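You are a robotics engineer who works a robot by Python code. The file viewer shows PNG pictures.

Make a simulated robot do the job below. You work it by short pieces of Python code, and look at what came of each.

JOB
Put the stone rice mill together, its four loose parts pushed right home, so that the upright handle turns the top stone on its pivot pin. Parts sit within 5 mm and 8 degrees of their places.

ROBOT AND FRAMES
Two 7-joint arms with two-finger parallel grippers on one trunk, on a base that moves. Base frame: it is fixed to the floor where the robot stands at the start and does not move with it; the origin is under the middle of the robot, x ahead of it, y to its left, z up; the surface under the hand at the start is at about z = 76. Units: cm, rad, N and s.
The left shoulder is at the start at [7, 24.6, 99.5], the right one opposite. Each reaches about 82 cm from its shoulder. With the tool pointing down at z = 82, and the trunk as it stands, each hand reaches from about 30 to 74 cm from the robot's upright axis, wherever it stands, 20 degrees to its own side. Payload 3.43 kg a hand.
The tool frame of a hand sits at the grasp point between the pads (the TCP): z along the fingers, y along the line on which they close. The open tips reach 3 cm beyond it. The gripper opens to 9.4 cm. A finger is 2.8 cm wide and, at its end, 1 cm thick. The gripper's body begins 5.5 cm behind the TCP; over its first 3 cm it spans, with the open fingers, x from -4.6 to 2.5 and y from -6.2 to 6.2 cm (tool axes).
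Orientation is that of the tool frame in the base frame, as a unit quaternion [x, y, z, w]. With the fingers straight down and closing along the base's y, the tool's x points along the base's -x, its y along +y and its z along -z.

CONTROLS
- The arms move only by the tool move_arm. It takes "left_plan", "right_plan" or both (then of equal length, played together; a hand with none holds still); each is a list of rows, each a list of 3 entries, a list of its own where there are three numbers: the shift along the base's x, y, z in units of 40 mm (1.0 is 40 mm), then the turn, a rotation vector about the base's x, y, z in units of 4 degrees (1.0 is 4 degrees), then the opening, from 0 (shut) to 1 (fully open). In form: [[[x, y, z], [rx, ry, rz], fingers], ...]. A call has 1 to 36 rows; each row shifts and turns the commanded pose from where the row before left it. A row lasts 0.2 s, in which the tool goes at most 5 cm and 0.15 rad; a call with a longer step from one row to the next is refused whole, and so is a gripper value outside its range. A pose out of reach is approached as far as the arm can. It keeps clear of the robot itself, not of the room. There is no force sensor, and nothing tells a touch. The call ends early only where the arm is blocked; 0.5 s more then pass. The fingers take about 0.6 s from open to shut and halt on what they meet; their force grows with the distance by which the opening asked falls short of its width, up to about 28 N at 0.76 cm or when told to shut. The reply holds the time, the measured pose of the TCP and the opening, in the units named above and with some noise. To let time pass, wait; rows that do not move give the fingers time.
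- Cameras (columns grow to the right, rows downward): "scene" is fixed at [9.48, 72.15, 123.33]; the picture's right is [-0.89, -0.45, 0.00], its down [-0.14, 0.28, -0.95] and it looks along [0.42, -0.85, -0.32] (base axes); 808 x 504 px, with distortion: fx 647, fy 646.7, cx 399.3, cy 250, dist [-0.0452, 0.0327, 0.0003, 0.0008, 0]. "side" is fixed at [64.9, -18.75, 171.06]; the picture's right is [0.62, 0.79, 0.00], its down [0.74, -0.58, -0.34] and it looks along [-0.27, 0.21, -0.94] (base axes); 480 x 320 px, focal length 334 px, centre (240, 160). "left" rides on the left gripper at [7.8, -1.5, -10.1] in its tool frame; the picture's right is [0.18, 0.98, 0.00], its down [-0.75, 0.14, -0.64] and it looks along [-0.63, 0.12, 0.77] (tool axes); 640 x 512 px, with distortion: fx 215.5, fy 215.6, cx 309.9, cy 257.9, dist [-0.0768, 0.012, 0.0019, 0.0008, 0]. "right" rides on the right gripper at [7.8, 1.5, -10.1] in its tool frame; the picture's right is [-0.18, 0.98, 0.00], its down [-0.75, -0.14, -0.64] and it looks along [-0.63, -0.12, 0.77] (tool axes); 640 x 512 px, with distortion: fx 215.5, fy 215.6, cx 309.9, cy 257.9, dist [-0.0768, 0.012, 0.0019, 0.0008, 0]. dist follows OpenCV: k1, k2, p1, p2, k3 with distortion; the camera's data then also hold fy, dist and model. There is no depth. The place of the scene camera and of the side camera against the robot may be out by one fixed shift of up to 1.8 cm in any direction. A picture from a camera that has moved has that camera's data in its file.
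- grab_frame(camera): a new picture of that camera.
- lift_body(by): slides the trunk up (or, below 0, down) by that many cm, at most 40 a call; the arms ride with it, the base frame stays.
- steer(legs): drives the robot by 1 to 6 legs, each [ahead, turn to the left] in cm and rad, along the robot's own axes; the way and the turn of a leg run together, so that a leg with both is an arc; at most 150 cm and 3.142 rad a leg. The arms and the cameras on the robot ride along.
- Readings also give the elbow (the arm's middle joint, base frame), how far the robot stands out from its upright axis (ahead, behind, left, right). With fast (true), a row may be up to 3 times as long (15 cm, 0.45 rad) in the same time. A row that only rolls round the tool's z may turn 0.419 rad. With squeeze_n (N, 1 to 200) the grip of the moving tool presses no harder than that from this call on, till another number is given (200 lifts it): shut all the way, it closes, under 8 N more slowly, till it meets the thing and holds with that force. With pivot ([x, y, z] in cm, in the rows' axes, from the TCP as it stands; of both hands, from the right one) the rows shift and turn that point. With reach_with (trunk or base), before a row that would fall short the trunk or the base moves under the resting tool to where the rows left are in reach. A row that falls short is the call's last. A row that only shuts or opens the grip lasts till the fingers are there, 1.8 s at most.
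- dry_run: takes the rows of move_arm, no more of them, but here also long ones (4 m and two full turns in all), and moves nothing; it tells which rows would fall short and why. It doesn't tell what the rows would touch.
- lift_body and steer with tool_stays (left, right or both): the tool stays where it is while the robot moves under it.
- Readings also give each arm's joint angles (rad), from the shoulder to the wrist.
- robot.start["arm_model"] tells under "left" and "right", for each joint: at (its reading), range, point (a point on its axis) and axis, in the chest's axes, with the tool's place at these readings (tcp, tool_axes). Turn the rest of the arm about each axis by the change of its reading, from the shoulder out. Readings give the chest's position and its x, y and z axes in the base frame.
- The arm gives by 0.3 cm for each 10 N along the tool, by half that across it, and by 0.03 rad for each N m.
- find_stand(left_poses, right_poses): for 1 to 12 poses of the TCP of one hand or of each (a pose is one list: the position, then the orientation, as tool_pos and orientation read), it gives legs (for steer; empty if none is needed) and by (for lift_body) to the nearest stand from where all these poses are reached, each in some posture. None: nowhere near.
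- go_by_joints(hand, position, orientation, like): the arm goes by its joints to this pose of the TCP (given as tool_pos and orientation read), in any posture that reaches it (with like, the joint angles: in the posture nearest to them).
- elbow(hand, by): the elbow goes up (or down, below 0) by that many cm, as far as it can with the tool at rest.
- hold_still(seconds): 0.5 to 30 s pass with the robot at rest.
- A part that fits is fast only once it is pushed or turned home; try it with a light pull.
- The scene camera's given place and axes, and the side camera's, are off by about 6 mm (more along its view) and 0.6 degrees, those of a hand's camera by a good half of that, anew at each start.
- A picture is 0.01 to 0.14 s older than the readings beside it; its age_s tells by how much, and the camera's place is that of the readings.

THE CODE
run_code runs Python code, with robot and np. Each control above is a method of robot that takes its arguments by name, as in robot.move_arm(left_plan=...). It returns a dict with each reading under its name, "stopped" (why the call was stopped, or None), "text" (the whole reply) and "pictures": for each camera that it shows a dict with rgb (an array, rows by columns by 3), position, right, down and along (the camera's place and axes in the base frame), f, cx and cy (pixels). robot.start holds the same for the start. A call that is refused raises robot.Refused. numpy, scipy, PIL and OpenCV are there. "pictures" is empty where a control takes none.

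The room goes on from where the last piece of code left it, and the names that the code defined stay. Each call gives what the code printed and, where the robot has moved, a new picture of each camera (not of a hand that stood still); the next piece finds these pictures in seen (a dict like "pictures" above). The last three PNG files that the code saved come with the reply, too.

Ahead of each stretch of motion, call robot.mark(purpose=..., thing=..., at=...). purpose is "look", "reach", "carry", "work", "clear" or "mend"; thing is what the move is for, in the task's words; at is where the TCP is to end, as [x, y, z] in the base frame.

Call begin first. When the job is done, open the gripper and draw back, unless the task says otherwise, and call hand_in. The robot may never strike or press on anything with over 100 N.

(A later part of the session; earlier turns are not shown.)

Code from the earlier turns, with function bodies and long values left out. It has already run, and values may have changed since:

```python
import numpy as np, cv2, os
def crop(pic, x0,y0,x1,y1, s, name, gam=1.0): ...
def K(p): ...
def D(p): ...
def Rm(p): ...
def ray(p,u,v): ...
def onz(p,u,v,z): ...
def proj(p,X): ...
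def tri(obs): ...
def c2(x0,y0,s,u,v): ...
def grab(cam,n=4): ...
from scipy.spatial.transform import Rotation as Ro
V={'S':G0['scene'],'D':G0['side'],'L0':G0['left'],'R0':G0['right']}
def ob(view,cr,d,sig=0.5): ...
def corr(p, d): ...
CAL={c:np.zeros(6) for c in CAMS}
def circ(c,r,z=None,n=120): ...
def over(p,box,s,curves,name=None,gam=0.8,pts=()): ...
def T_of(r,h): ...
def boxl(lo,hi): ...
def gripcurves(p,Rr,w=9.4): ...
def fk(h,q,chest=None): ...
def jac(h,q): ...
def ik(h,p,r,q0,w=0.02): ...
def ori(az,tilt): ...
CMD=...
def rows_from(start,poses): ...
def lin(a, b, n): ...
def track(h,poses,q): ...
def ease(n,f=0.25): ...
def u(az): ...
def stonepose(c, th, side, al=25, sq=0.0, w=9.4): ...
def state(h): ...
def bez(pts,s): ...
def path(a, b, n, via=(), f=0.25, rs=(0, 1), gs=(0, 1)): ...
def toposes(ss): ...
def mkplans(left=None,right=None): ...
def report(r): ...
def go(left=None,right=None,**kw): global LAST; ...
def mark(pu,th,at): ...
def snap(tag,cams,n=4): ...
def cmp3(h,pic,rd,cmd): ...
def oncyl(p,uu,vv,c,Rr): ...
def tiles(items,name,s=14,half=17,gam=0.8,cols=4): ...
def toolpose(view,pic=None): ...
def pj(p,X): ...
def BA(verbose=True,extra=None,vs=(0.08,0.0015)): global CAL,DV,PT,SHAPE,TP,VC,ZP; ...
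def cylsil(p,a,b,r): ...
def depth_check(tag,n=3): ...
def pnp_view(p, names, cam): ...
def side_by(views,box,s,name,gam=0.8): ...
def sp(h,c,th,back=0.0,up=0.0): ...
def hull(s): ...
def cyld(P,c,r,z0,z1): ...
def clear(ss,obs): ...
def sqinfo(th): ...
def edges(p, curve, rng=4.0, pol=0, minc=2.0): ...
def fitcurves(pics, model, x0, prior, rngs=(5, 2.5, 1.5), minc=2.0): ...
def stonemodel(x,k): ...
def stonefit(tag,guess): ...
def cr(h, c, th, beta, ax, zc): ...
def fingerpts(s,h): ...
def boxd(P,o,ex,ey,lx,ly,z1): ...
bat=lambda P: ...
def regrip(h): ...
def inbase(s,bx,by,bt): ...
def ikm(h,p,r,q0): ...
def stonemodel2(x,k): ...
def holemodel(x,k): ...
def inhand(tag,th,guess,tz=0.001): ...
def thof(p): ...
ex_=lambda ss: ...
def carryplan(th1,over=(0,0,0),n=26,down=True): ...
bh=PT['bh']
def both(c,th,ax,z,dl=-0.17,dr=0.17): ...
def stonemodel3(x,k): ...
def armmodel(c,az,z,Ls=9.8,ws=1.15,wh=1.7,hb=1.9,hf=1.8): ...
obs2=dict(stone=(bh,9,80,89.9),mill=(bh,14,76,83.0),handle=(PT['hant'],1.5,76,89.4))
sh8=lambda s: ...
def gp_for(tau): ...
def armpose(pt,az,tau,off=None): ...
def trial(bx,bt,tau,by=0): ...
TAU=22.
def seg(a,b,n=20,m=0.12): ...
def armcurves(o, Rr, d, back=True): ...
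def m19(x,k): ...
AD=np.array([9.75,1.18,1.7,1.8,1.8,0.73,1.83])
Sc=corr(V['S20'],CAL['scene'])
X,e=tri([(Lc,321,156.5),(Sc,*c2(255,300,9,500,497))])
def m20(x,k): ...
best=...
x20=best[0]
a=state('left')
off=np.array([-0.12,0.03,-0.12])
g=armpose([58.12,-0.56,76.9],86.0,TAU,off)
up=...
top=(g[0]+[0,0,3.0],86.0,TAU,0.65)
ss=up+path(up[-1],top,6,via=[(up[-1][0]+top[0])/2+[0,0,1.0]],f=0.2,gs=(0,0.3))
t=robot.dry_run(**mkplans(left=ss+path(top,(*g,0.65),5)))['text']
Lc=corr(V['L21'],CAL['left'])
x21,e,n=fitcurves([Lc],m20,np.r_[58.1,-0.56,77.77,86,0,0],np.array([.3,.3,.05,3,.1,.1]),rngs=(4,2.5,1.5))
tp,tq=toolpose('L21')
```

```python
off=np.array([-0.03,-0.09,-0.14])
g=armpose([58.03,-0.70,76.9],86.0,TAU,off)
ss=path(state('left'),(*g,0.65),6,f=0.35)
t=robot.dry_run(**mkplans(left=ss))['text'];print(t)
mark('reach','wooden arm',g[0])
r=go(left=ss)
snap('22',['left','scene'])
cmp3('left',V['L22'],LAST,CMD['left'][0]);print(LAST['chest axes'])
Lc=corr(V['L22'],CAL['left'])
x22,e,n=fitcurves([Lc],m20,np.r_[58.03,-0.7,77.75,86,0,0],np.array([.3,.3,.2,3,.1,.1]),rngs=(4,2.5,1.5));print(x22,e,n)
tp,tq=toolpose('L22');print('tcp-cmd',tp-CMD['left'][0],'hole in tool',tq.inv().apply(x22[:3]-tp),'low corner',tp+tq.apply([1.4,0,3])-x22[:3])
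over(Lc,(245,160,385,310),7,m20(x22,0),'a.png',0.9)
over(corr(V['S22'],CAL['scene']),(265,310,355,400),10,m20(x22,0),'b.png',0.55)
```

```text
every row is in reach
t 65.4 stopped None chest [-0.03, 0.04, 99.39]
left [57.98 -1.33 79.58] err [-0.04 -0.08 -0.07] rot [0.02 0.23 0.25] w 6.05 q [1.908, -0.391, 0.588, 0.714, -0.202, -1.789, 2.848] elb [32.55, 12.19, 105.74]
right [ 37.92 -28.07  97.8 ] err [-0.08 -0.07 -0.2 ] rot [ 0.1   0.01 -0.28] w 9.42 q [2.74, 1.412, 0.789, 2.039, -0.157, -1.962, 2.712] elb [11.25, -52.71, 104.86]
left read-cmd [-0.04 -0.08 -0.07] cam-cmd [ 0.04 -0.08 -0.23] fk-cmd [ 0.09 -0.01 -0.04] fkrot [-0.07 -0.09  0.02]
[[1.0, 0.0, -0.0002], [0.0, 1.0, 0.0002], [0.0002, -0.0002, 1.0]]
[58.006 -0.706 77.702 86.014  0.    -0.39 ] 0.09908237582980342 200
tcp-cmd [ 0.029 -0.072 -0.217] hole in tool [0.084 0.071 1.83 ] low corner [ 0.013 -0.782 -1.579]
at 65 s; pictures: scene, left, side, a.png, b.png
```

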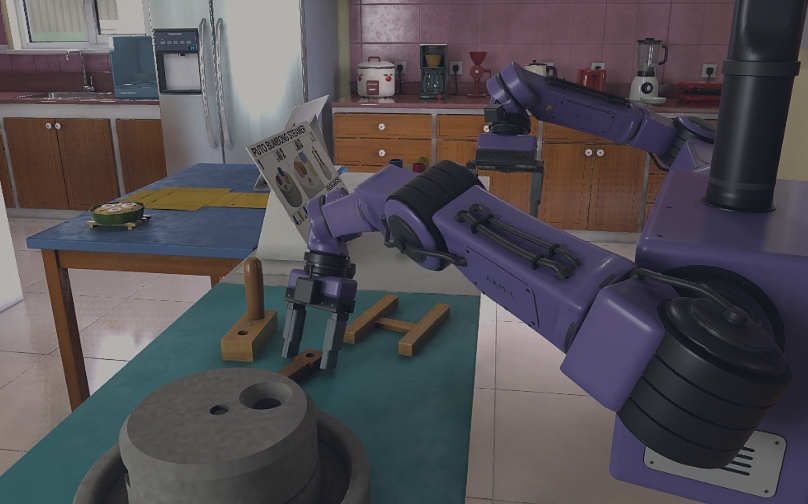

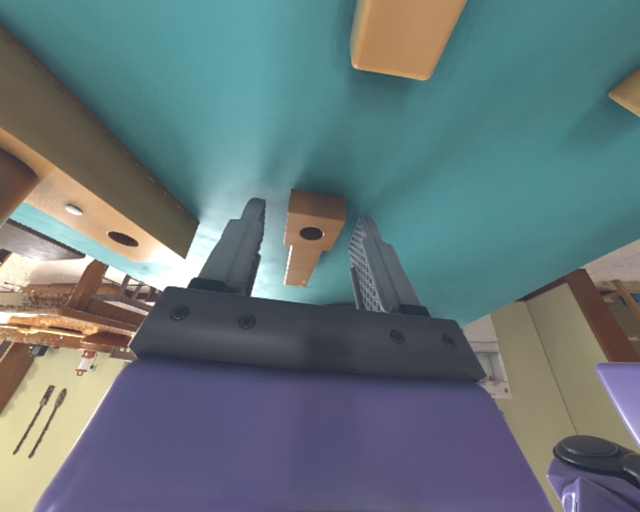

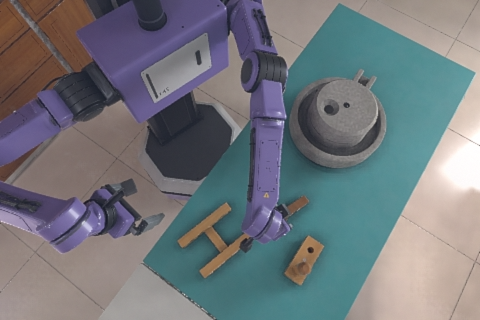

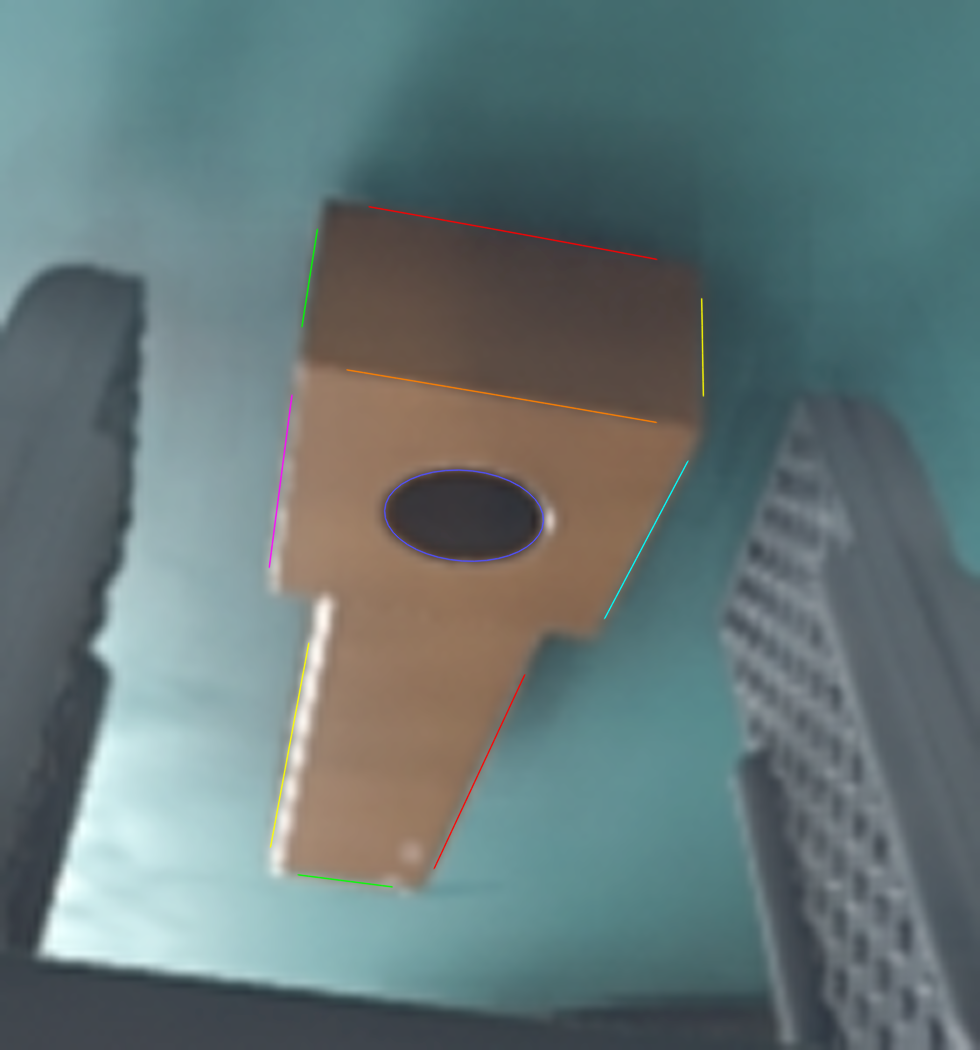

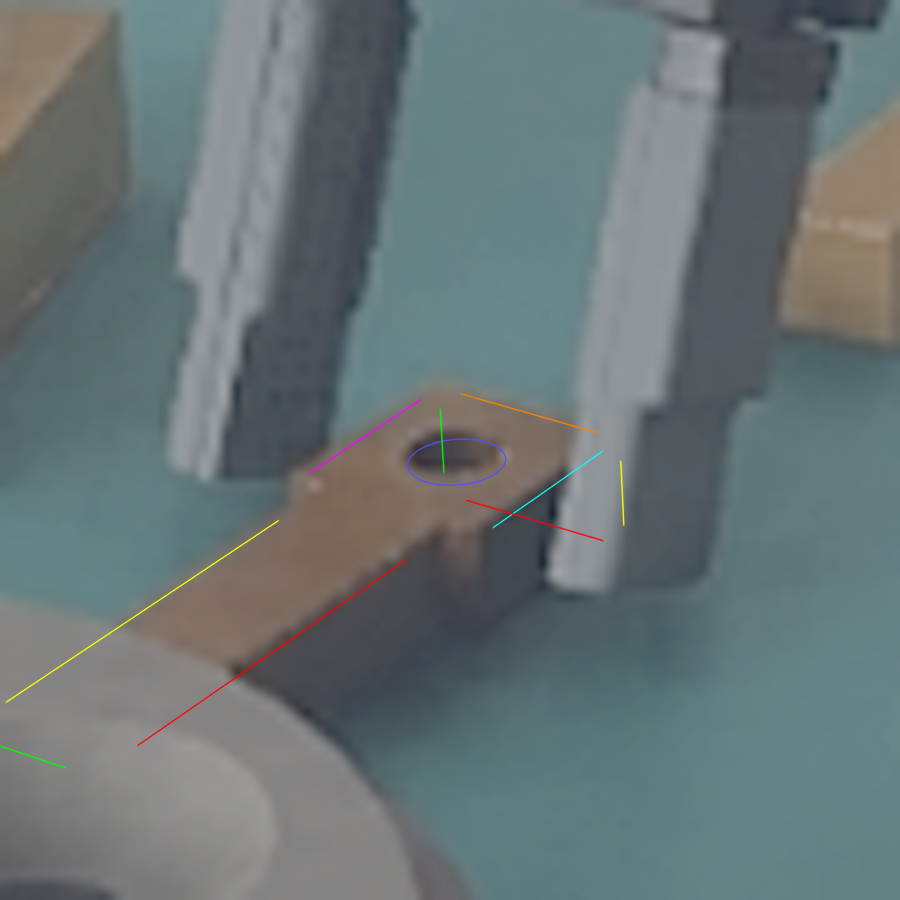

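```python
a=state('left')
r=go(left=[(a[0],a[1],a[2],0.30),(a[0],a[1],a[2],0.30),(a[0],a[1],a[2],0.30)],squeeze_n=7)
snap('23',['left'])
cmp3('left',V['L23'],LAST,CMD['left'][0]);print(LAST['chest axes'])
def armfit(tag,x0,pri=(.3,.3,.3,3,2,1),name='a.png',rngs=(4,2.5,1.5)):
    Lc=corr(V['L'+tag],CAL['left'])
    x,e,n=fitcurves([Lc],m20,np.array(x0,float),np.array(pri),rngs=rngs)
    tp,tq=toolpose('L'+tag);print('arm',x,round(e,2),n,'hole in tool',tq.inv().apply(x[:3]-tp))
    over(Lc,(255,170,375,315),7,m20(x,0),name,0.9)
    return x
x23=armfit('23',x22)
```

```text
t 68.0 stopped None chest [-0.04, 0.04, 99.39]
left [57.99 -1.34 79.59] err [-0.03 -0.09 -0.06] rot [0.02 0.23 0.25] w 3.41 q [1.906, -0.393, 0.586, 0.709, -0.201, -1.792, 2.848] elb [32.63, 11.91, 105.7]
right [ 37.9  -28.06  97.8 ] err [-0.1  -0.06 -0.2 ] rot [ 0.1   0.01 -0.28] w 9.42 q [2.74, 1.412, 0.789, 2.039, -0.157, -1.962, 2.712] elb [11.25, -52.71, 104.86]
left read-cmd [-0.03 -0.09 -0.06] cam-cmd [ 0.06 -0.09 -0.23] fk-cmd [ 0.13 -0.   -0.02] fkrot [ 0.04 -0.14  0.02]
[[1.0, 0.0, -0.0001], [0.0, 1.0, 0.0002], [0.0001, -0.0002, 1.0]]
arm [58.102 -0.752 77.759 87.968  1.154 -0.478] 0.17 142 hole in tool [ 0.107 -0.01   1.776]
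at 68 s; pictures: scene, left, side, a.png
```

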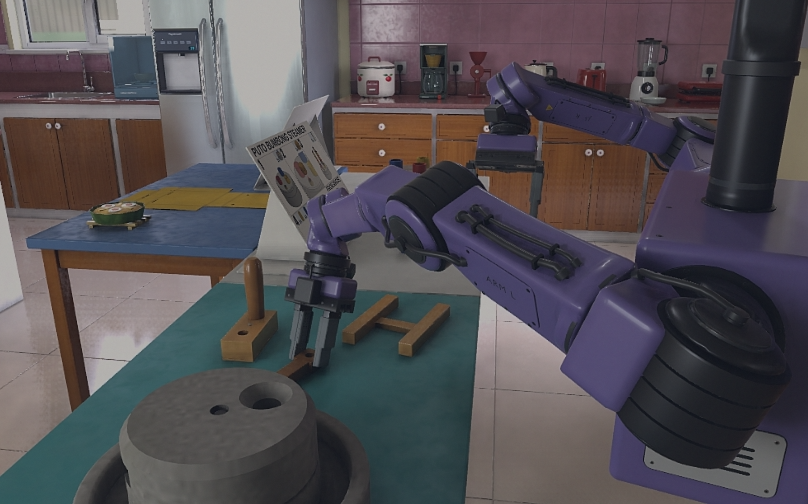

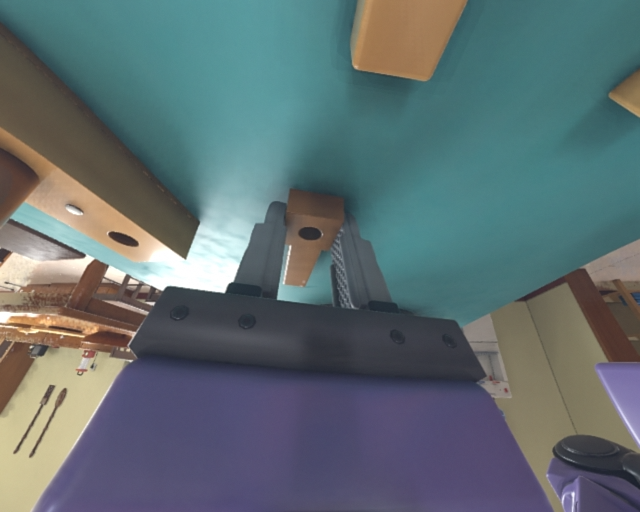

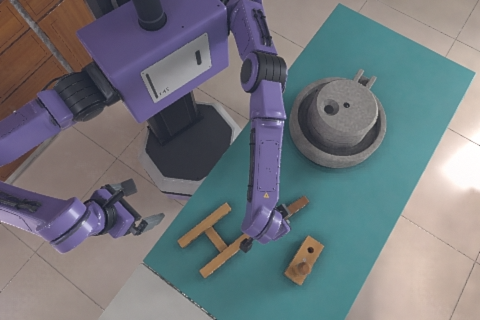

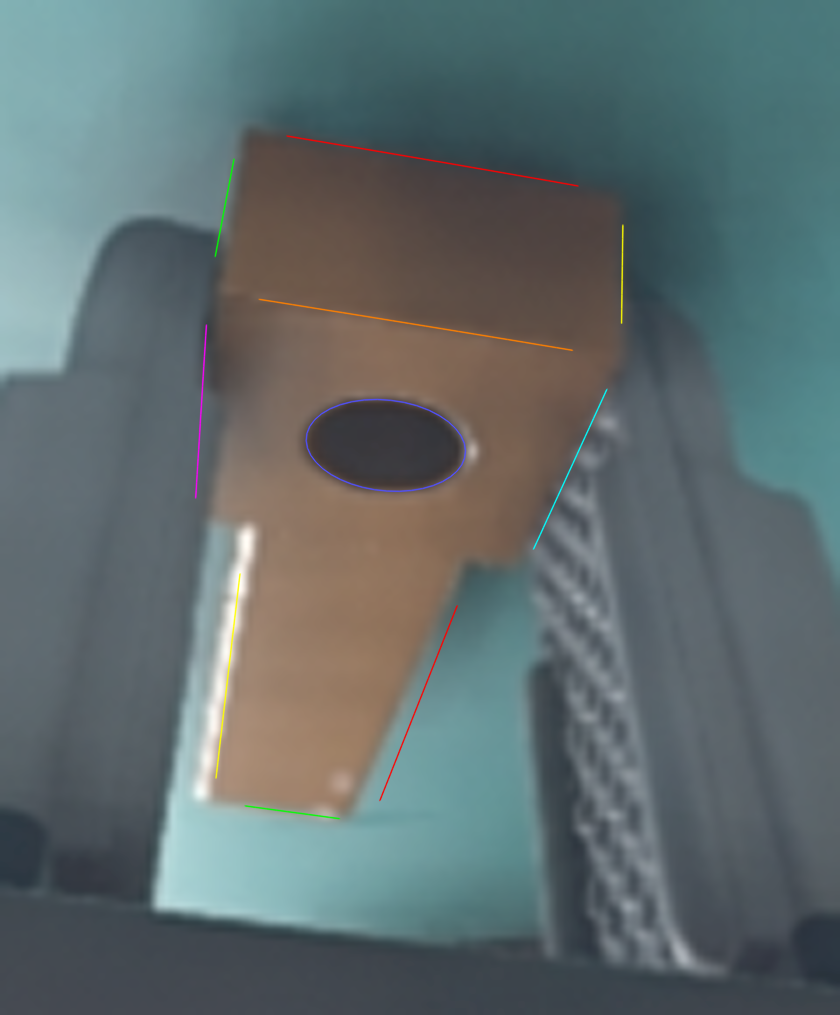

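```python
a=state('left')
r=go(left=[(a[0],a[1],a[2],0.26),(a[0],a[1],a[2],0.26)],squeeze_n=18)
print(LAST['left_gripper_width'])
if abs(LAST['left_gripper_width']-3.35)<0.2:
    a=state('left')
    ins=armpose(np.r_[bh[:2],86.85]+u(60.3)*14.8,60.3-180,TAU)
    mark('carry','wooden arm',ins[0])
    r=go(left=path(a,(a[0]+[0,0,2.5],a[1],a[2],a[3]),4,f=0.3))
snap('24',['left','scene'])
side_by(['L22','L23','L24'],(270,175,360,300),5,'a.png',0.9)
side_by(['S22','S24'],(265,310,355,400),7,'b.png',0.55)
```

```text
t 68.8 stopped None chest [-0.04, 0.04, 99.39]
left [57.99 -1.36 79.59] err [-0.03 -0.11 -0.06] rot [ 0.11  0.07 -0.2 ] w 3.37 q [1.909, -0.393, 0.586, 0.716, -0.204, -1.785, 2.84] elb [32.35, 12.18, 106.0]
right [ 37.91 -28.07  97.79] err [-0.09 -0.07 -0.21] rot [ 0.1   0.01 -0.28] w 9.42 q [2.74, 1.412, 0.789, 2.039, -0.157, -1.962, 2.712] elb [11.25, -52.71, 104.86]
3.37
t 70.2 stopped None chest [-0.03, 0.04, 99.39]
left [58.15 -1.18 81.87] err [ 0.13  0.07 -0.28] rot [-0.05  0.25 -0.24] w 3.37 q [1.965, -0.38, 0.599, 0.744, -0.168, -1.819, 2.845] elb [32.31, 12.3, 107.31]
right [ 37.92 -28.07  97.79] err [-0.08 -0.07 -0.21] rot [ 0.1   0.01 -0.28] w 9.42 q [2.74, 1.412, 0.789, 2.039, -0.157, -1.962, 2.712] elb [11.25, -52.71, 104.86]
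at 70 s; pictures: scene, left, side, a.png, b.png
```

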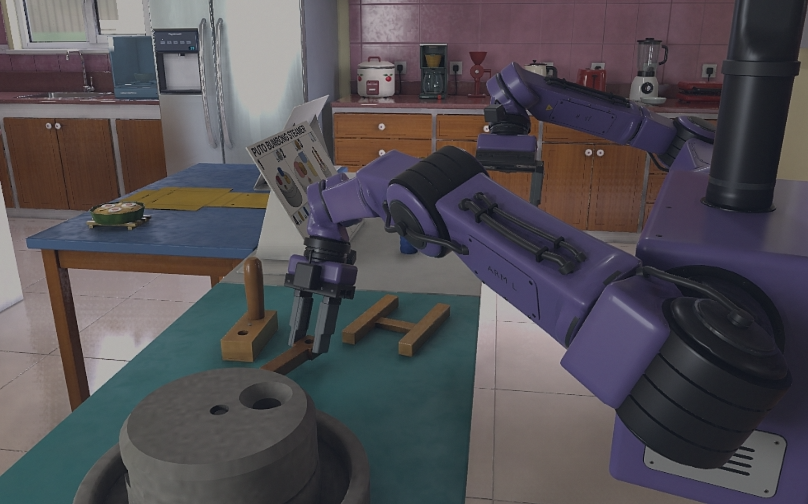

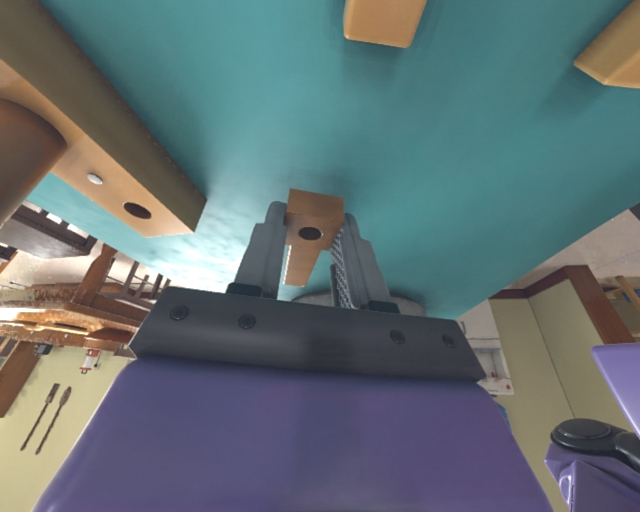

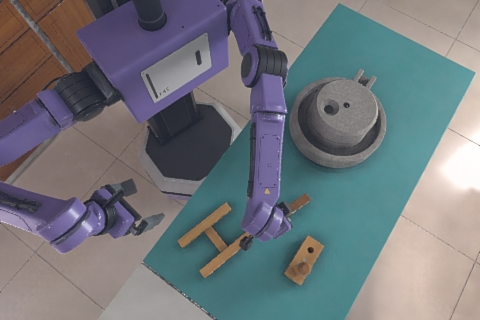

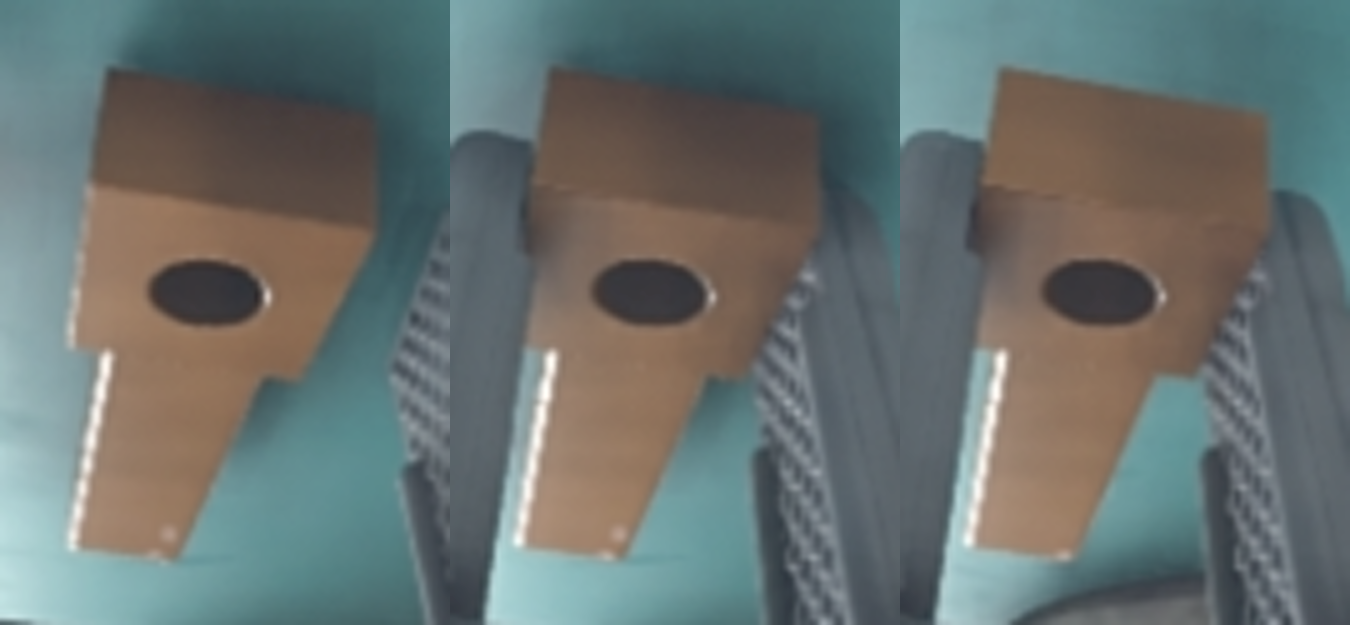

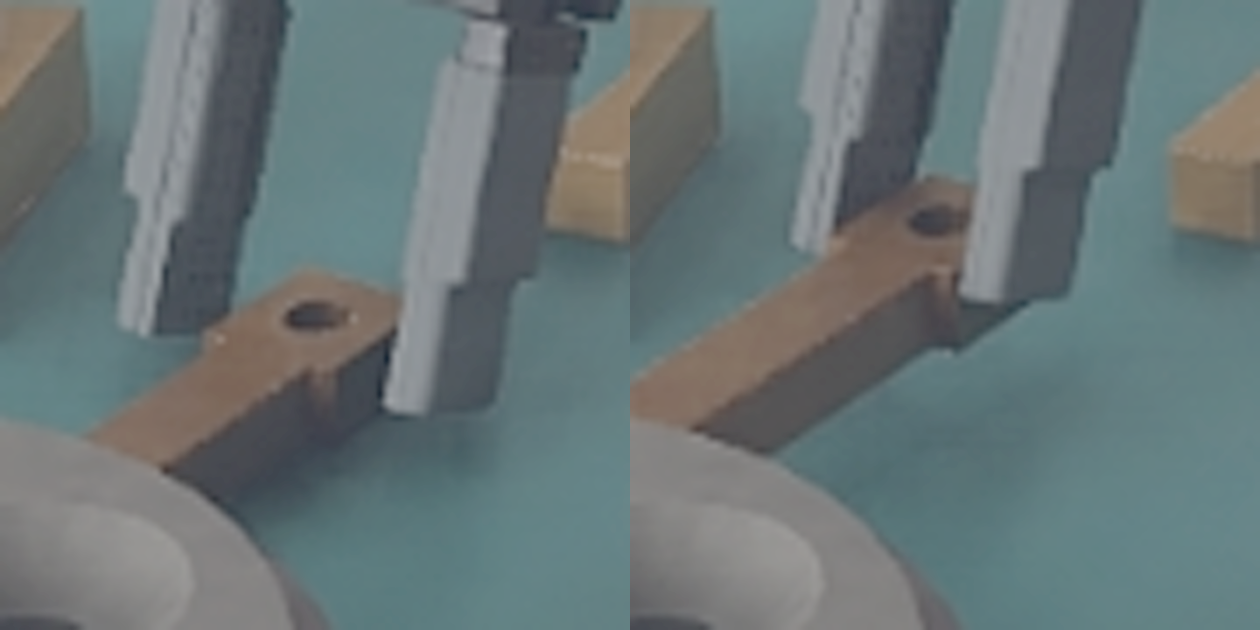

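```python
Sc=corr(V['S24'],CAL['scene'])
xs,e,n=fitcurves([Sc,corr(V['D19'],CAL['side'])],stonemodel3,np.array([46.46,31.42,89.87,60.2,4.7]),np.array([.3,.3,.2,5,.2]),rngs=(3,1.5));print(xs,e,n)
def sock(c,phi,zc,w=1.25,h=1.02):
    ax=np.sqrt(81-w*w);o=np.array([c[0],c[1],zc])+u(phi)*ax;f=u(phi+90);z=np.array([0,0,1.])
    t=np.linspace(-w,w,9)
    arc=lambda s:np.array([np.array([c[0],c[1],zc+s*h])+u(phi)*np.sqrt(81-k*k)+f*k for k in t])
    return np.r_[arc(1),arc(-1)[::-1],arc(1)[:1]]
over(Sc,(110,435,150,500),16,[sock(xs,60.2,86.8)],'a.png',0.5)
for uv in[(222,882),(244,1022)]:
    X=oncyl(Sc,*c2(100,360,8,*uv),xs[:3],9.0);d=X-xs[:3];print(X,np.degrees(np.arctan2(d[1],d[0])))
over(VC['L1'],(430,155,475,200),20,[sock(PT['sh'],21.5,PT['sh'][2]-3.1)],'b.png',0.9)
HT=np.array([0.084,0.0,1.83]) # hole's top centre in the tool frame
def armat(R_hole,phi,ztop,off,lat=0.0,tau=None,c=None):
    tau=TAU if tau is None else tau;c=xs if c is None else c
    return (np.array([c[0],c[1],ztop])+u(phi)*R_hole+u(phi+90)*lat-ori(phi-180,tau).apply(HT)-off,phi-180,tau,CMD['left'][2])
off=np.array([-0.15,-0.05,-0.15])
a=state('left');i0=armat(19.8,60.2,87.7,off)
abv=(i0[0]+[0,0,4.5],*i0[1:])
ss=path(a,abv,31,via=[a[0]+[0,2,15],np.array([57,22,99]),abv[0]+[0,-3,6]],f=0.15,rs=(0.1,0.97))
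ss+=[(i0[0]+[0,0,z],*i0[1:]) for z in(3.7,2.4,1.1,0.3,0)]
def armpts(s):
    R_=ori(s[1],s[2]);o=s[0]+R_.apply(HT);e=u(s[1]);f=u(s[1]+90)
    return np.array([o+e*k+f*j+[0,0,z] for k in np.linspace(-1.8,9.8,12) for j in(-1.2,0,1.2) for z in(0,-1.85)])
for k,o in obs2.items(): print(k,[round(float(cyld(np.r_[armpts(s),hull(s)],*o)),1) for s in ss])
print(robot.dry_run(**mkplans(left=ss))['text'])
```

```text
[46.502 31.46  89.844 60.505  4.604] 0.11905901098746917 822
[49.801 39.834 87.622] 68.50295723265698
[49.851 39.814 85.757] 68.15804749380716
stone [15.8, 15.7, 15.4, 14.9, 14.0, 13.7, 13.6, 13.6, 13.9, 12.6, 11.2, 9.5, 8.1, 6.9, 6.1, 5.2, 4.8, 4.6, 4.5, 4.6, 4.6, 4.7, 4.7, 4.4, 3.9, 3.5, 2.8, 2.1, 1.5, 1.4, 1.3, 1.2, 1.2, 1.2, 1.2, 1.2]
mill [10.8, 10.7, 10.4, 9.9, 9.1, 9.1, 9.6, 10.3, 11.1, 11.2, 10.5, 10.2, 10.2, 10.2, 10.4, 10.8, 11.0, 11.2, 11.4, 11.5, 11.5, 11.5, 11.3, 11.1, 10.8, 10.4, 9.7, 9.0, 8.3, 7.7, 7.5, 6.7, 5.4, 4.1, 3.3, 3.0]
handle [6.3, 6.3, 6.3, 6.4, 7.0, 8.6, 10.5, 12.4, 14.4, 16.6, 18.3, 19.9, 21.6, 22.6, 23.2, 24.0, 24.8, 25.9, 27.1, 28.6, 30.3, 32.4, 34.4, 36.5, 38.9, 41.5, 44.2, 46.3, 47.3, 47.7, 47.8, 47.8, 47.8, 47.8, 47.8, 47.8]
Traceback (most recent call last):
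  File "code56", line 26, in <module>
    print(robot.dry_run(**mkplans(left=ss))['text'])
                          ~~~~~~~^^^^^^^^^
  File "code12", line 26, in mkplans
    assert np.linalg.norm(r[0])*4<=5 and np.radians(np.linalg.norm(r[1])*4)<=0.15,(h,r)
           ^^^^^^^^^^^^^^^^^^^^^^^^^^^^^^^^^^^^^^^^^^^^^^^^^^^^^^^^^^^^^^^^^^^^^^
AssertionError: ('left', [[-0.012203084823264376, 0.3436113399617523, 0.43002772279941937], [0.0, 3.979754883526164e-16, -2.2420821794565415], 0.26])
at 70 s; pictures: a.png, b.png
```

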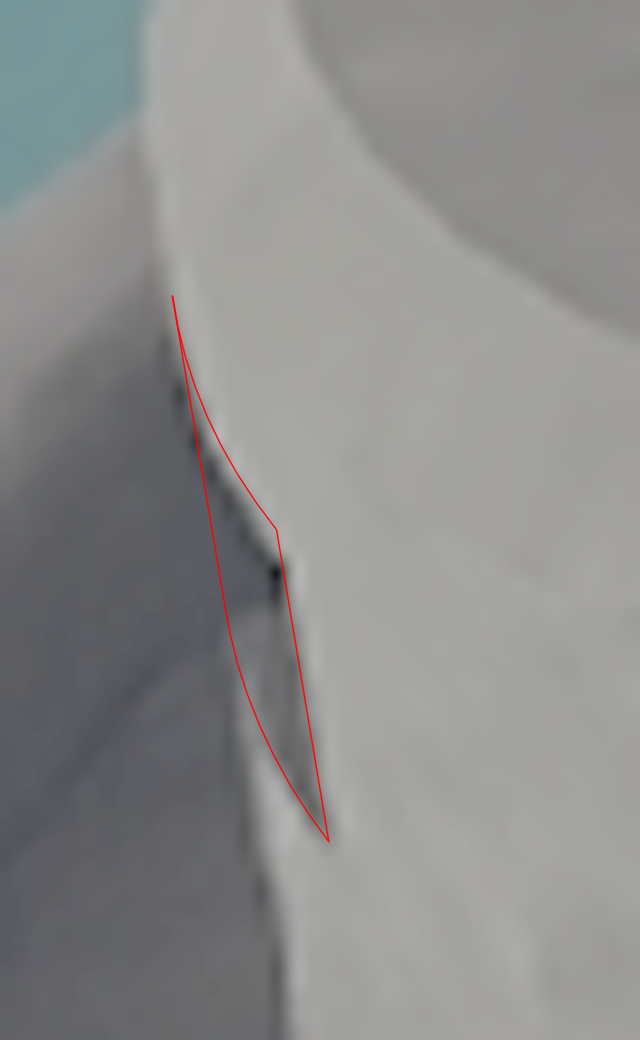

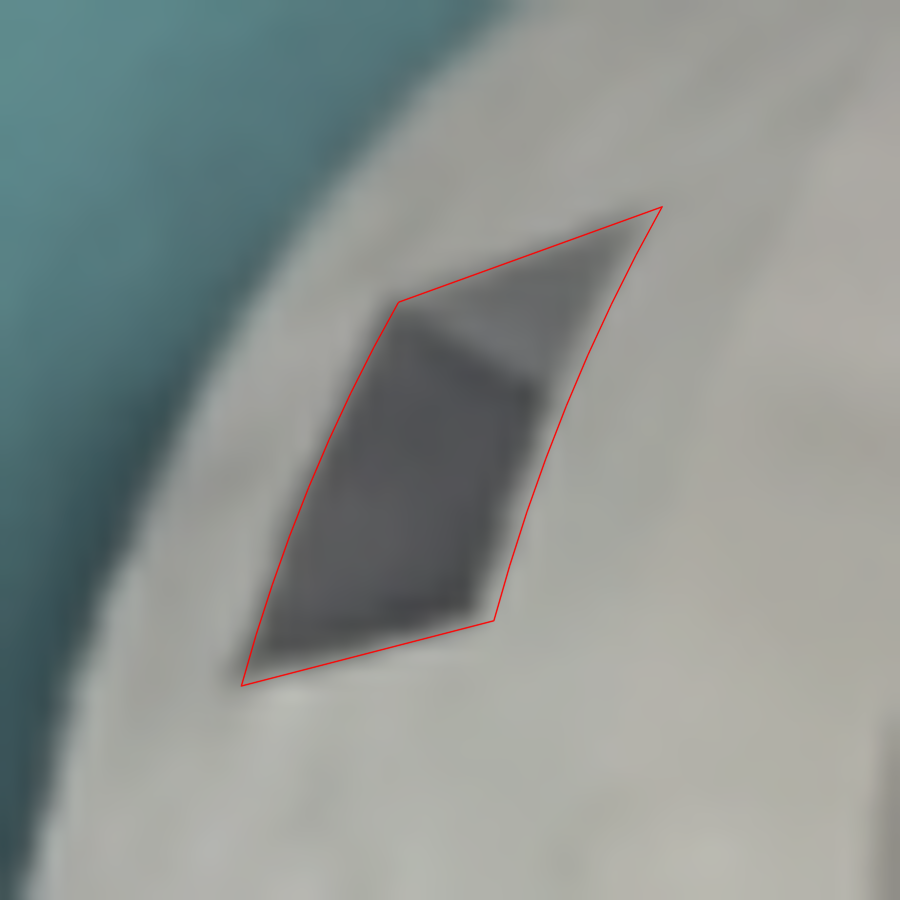

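```python
PHI=60.4;ZS=86.68
a=state('left');i0=armat(19.8,PHI,ZS+0.9,off)
abv=(i0[0]+[0,0,4.2],*i0[1:])
ss=path(a,abv,32,via=[a[0]+[0,2,15],np.array([57,22,99]),abv[0]+[0,-3,6]],f=0.14,rs=(0.06,0.99))
ss+=[(i0[0]+[0,0,z],*i0[1:]) for z in(3.2,1.7,0.5,0)]
for k,o in obs2.items(): print(k,min(round(float(cyld(np.r_[armpts(s),hull(s)],*o)),1) for s in ss))
t=robot.dry_run(**mkplans(left=ss))['text'];print(t)
assert t.startswith('every')
r=go(left=ss)
snap('25',['left','scene','side'],6)
cmp3('left',V['L25'],LAST,CMD['left'][0])
crop(V['L25'],250,180,370,315,8,'a.png',0.8)
crop(V['S25'],20,400,180,504,8,'b.png',0.5)
```

```text
stone 1.2
mill 2.9
handle 6.3
every row is in reach
t 77.9 stopped None chest [0.11, 0.05, 99.72]
left [56.73 49.28 89.4 ] err [-0.    0.03 -0.06] rot [ 0.08 -0.35  0.04] w 3.37 q [1.782, 0.798, 1.342, 0.525, -0.171, -2.491, -1.33] elb [29.01, 43.55, 103.57]
right [ 37.93 -28.05  97.79] err [-0.07 -0.05 -0.21] rot [ 0.1   0.01 -0.28] w 9.42 q [2.737, 1.417, 0.787, 2.044, -0.166, -1.957, 2.709] elb [11.43, -52.96, 104.77]
left read-cmd [-0.    0.03 -0.06] cam-cmd [-0.03 -0.04 -0.14] fk-cmd [-0.02  0.1   0.03] fkrot [-0.03  0.14  0.03]
at 78 s; pictures: scene, left, side, a.png, b.png
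```

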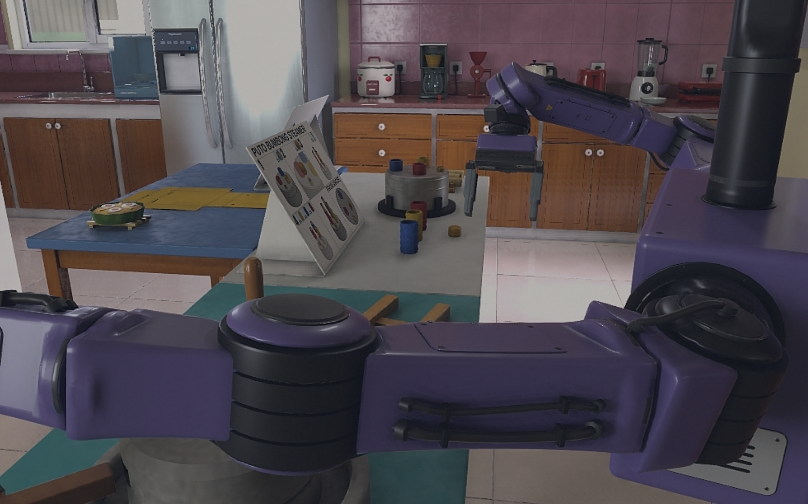

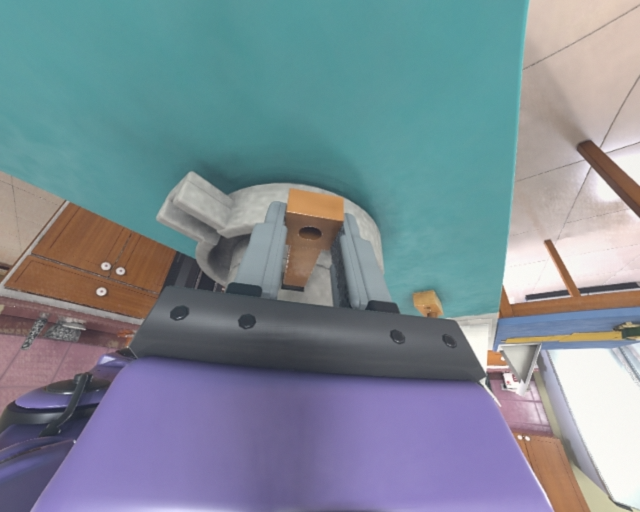

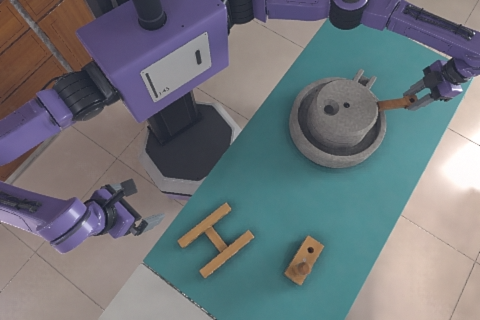

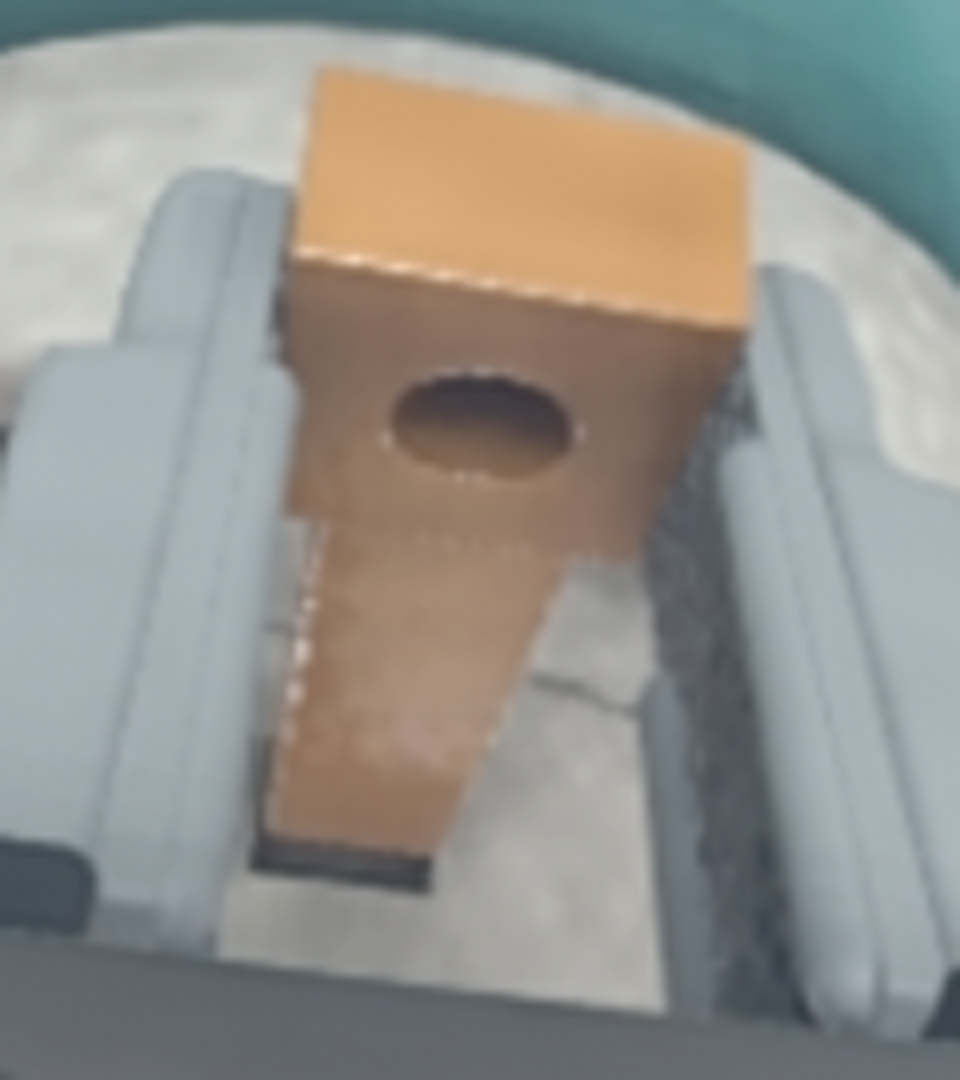

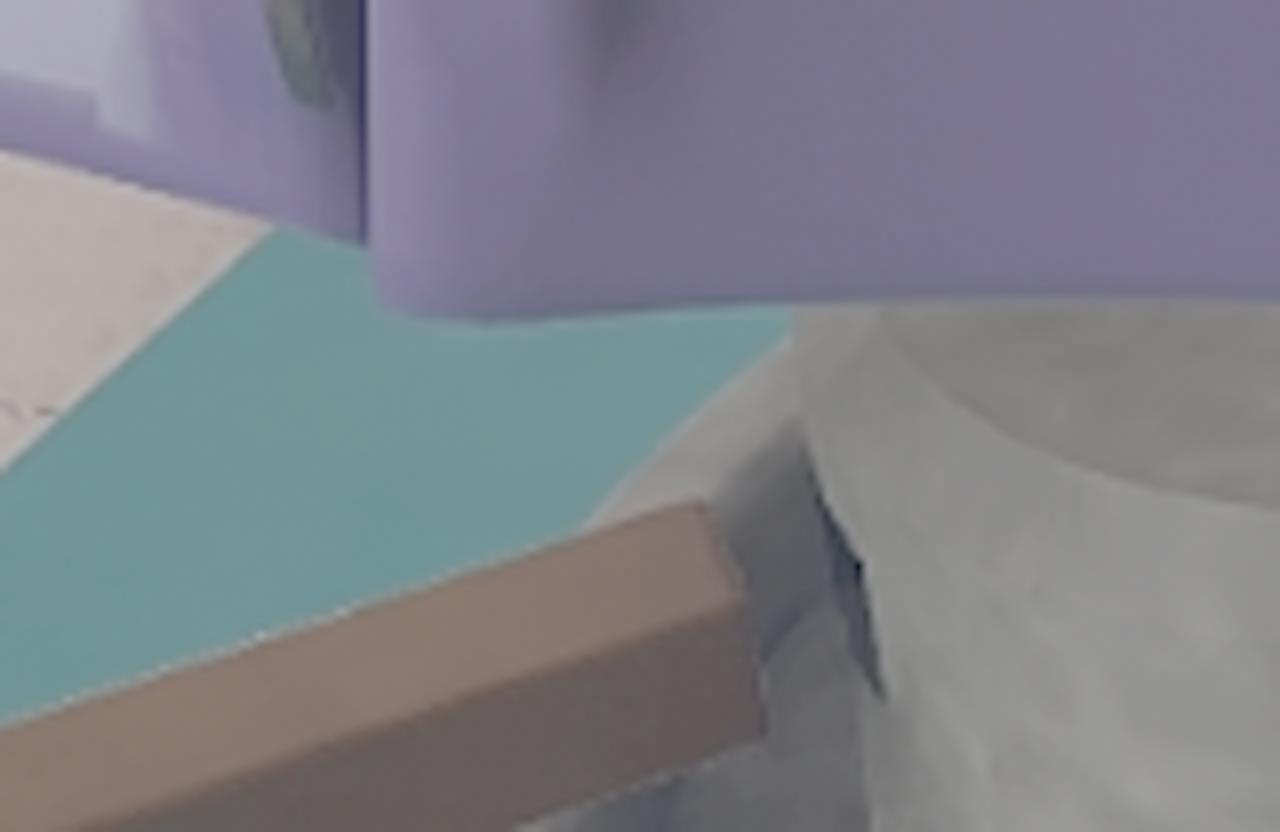

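```python
def insfit(tag,x0,show=True,Rvis=10.0):
    Lc0=corr(V['L'+tag],CAL['left']);Sc=corr(V['S'+tag],CAL['scene'])
    # x: tenon-end centre (axial, lateral, z), yaw, pitch, roll, hand-camera shift(3), phi, zc, w, h, ws, H
    def parts(x):
        phi,zc,w,h,ws,H=x[9:15];e=u(PHI);f=u(PHI+90)
        end=np.array([xs[0],xs[1],x[2]])+e*x[0]+f*x[1]
        Ra=Ro.from_euler('z',PHI+180+x[3],degrees=True)*Ro.from_euler('yx',[x[4],x[5]],degrees=True)
        T=lambda c:end+Ra.apply(np.array(c)-[9.75,0,-H/2])
        arc=lambda s,k0,k1,n:np.array([np.array([xs[0],xs[1],zc+s*h])+u(phi)*np.sqrt(81-k*k)+u(phi+90)*k for k in np.linspace(k0*w,k1*w,n)])
        vert=lambda k,s0,s1,n:np.array([np.array([xs[0],xs[1],zc+s*h])+u(phi)*np.sqrt(81-w*w)+u(phi+90)*k*w for s in np.linspace(s0,s1,n)])
        return T,arc,vert,ws,H,Ra,end
    def model(x,k):
        T,arc,vert,ws,H,Ra,end=parts(x)
        if k==0:
            c=[T(seg((2,ws,0),(9.75,ws,0),30)),T(seg((9.75,-ws,0),(9.75,ws,0),14,.15)),T(circ(np.zeros(3),0.73,n=40)),
               T(seg((-1.8,-1.7,-H),(-1.8,1.7,-H))),T(seg((-1.8,1.7,0),(-1.8,1.7,-H),8,.2)),T(seg((-1.8,-1.7,0),(-1.8,-1.7,-H),8,.2)),T(seg((7.5,-ws,0),(9.75,-ws,0),10)),
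               arc(1,-.8,.8,16),vert(1,0.7,0.85,4),vert(-1,0.7,0.85,4)]
            return [q-x[6:9] for q in c]
        return [T(seg((4,ws,0),(9.75,ws,0),30)),T(seg((4,-ws,0),(9.75,-ws,0),30)),T(seg((7,-ws,-H),(9.75,-ws,-H),20)),T(seg((9.75,-ws,0),(9.75,ws,0),12,.2)),T(seg((9.75,-ws,0),(9.75,-ws,-H),12,.2)),
                arc(1,0,.85,10),vert(1,-.8,.8,12),arc(-1,.3,.85,8)]
    pri=np.array([.5,.3,.3,1,1,.5,.12,.12,.12,.7,.1,.05,.05,.04,.04])
    x,e,n=fitcurves([Lc0,Sc],model,x0,pri,rngs=(3,2,1.5))
    if show:
        print('end axial %.2f lateral %.2f z %.2f | yaw %.2f pitch %.2f roll %.2f'%tuple(x[:6]),'cam',x[6:9],'sock',x[9:13],'arm',x[13:],round(e,2),n)
        print('relative to socket: lateral %.2f  vertical %.2f'%(x[1]-9*np.radians(x[9]-PHI),x[2]-x[10]))
        over(Lc0,(265,185,355,305),9,model(x,0),'a.png',0.8);over(Sc,(40,440,150,504),12,model(x,1),'b.png',0.5)
    return x
x25=insfit('25',np.array([10.1,0,ZS,0,0,0,0,0,0,PHI,ZS,1.25,0.97,1.18,1.8]))
```

```text
end axial 10.07 lateral 0.02 z 86.60 | yaw -0.06 pitch 0.27 roll -1.13 cam [-0.078  0.087 -0.024] sock [60.569 86.698  1.255  0.975] arm [1.133 1.855] 0.1 258
relative to socket: lateral -0.00  vertical -0.10
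at 78 s; pictures: a.png, b.png
```

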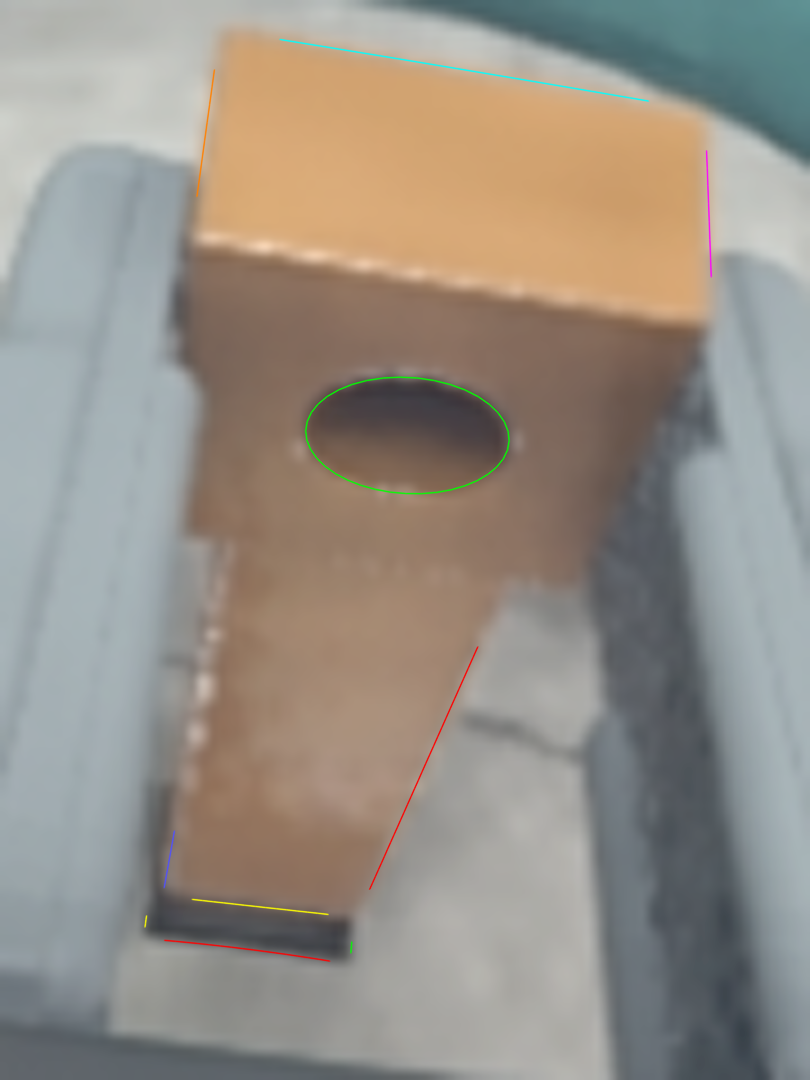

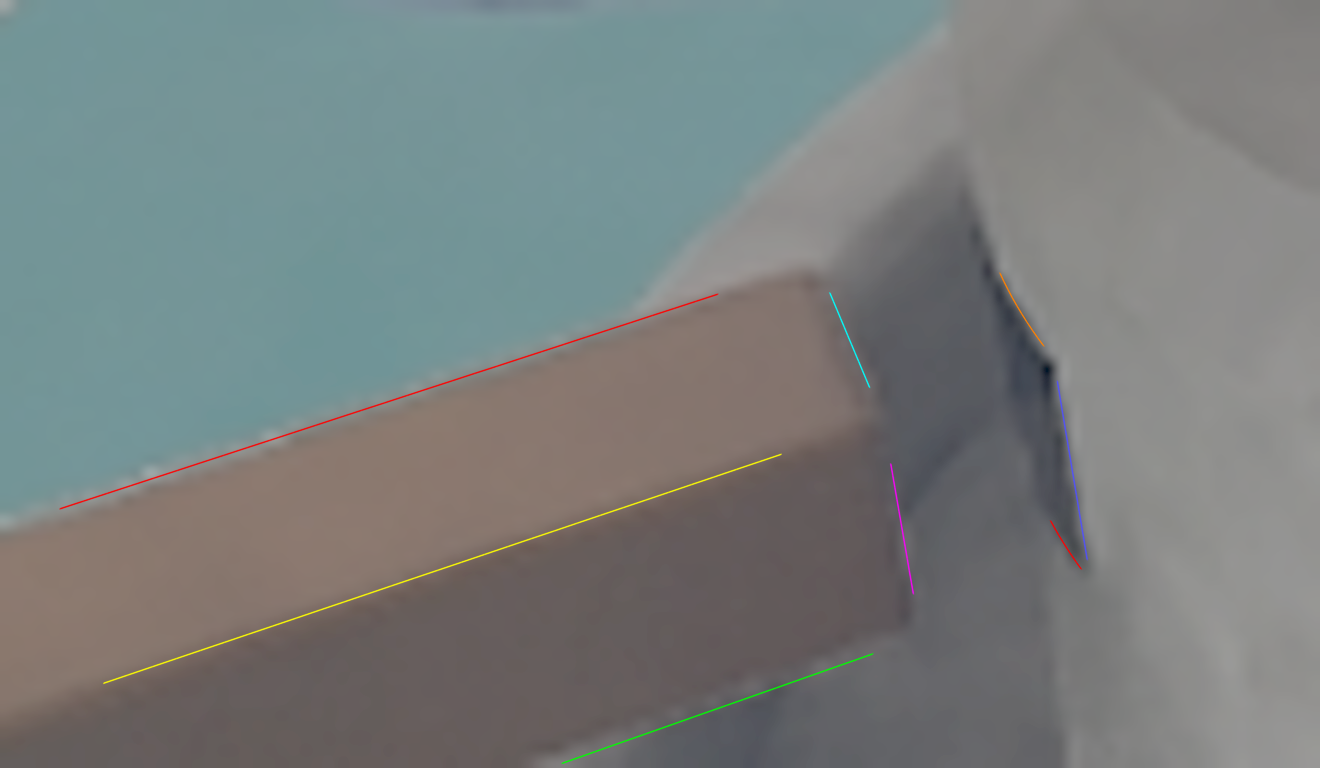

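```python
PHI_=60.5
a=state('left')
ss=[(a[0]-u(PHI_)*d+[0,0,z],a[1],a[2],a[3]) for d,z in((0.25,0.04),(0.6,0.08),(0.82,0.09))]
r=go(left=ss)
snap('26',['left','scene'],6)
cmp3('left',V['L26'],LAST,CMD['left'][0])
x0=x25.copy();x0[0]-=0.82;x0[2]+=0.09;x0[3:9]=0;x0[13:]=[1.15,1.82]
x26=insfit('26',x0)
```

```text
t 79.1 stopped None chest [0.1, 0.06, 99.72]
left [56.27 48.59 89.4 ] err [-0.06  0.05 -0.15] rot [ 0.08 -0.32  0.19] w 3.37 q [1.799, 0.853, 1.337, 0.644, -0.195, -2.442, -1.304] elb [27.72, 44.57, 103.75]
right [ 37.91 -28.04  97.8 ] err [-0.09 -0.04 -0.2 ] rot [ 0.1   0.01 -0.28] w 9.42 q [2.737, 1.415, 0.787, 2.044, -0.166, -1.957, 2.709] elb [11.43, -52.96, 104.77]
left read-cmd [-0.06  0.05 -0.15] cam-cmd [-0.06 -0.06 -0.36] fk-cmd [-0.    0.06 -0.15] fkrot [ 0.03  0.09 -0.06]
end axial 9.14 lateral 0.21 z 86.70 | yaw -1.02 pitch -1.60 roll -1.56 cam [-0.105 -0.053 -0.202] sock [60.818 86.597  1.243  0.957] arm [1.141 1.824] 0.15 268
relative to socket: lateral 0.14  vertical 0.10
at 79 s; pictures: scene, left, side, a.png, b.png
```

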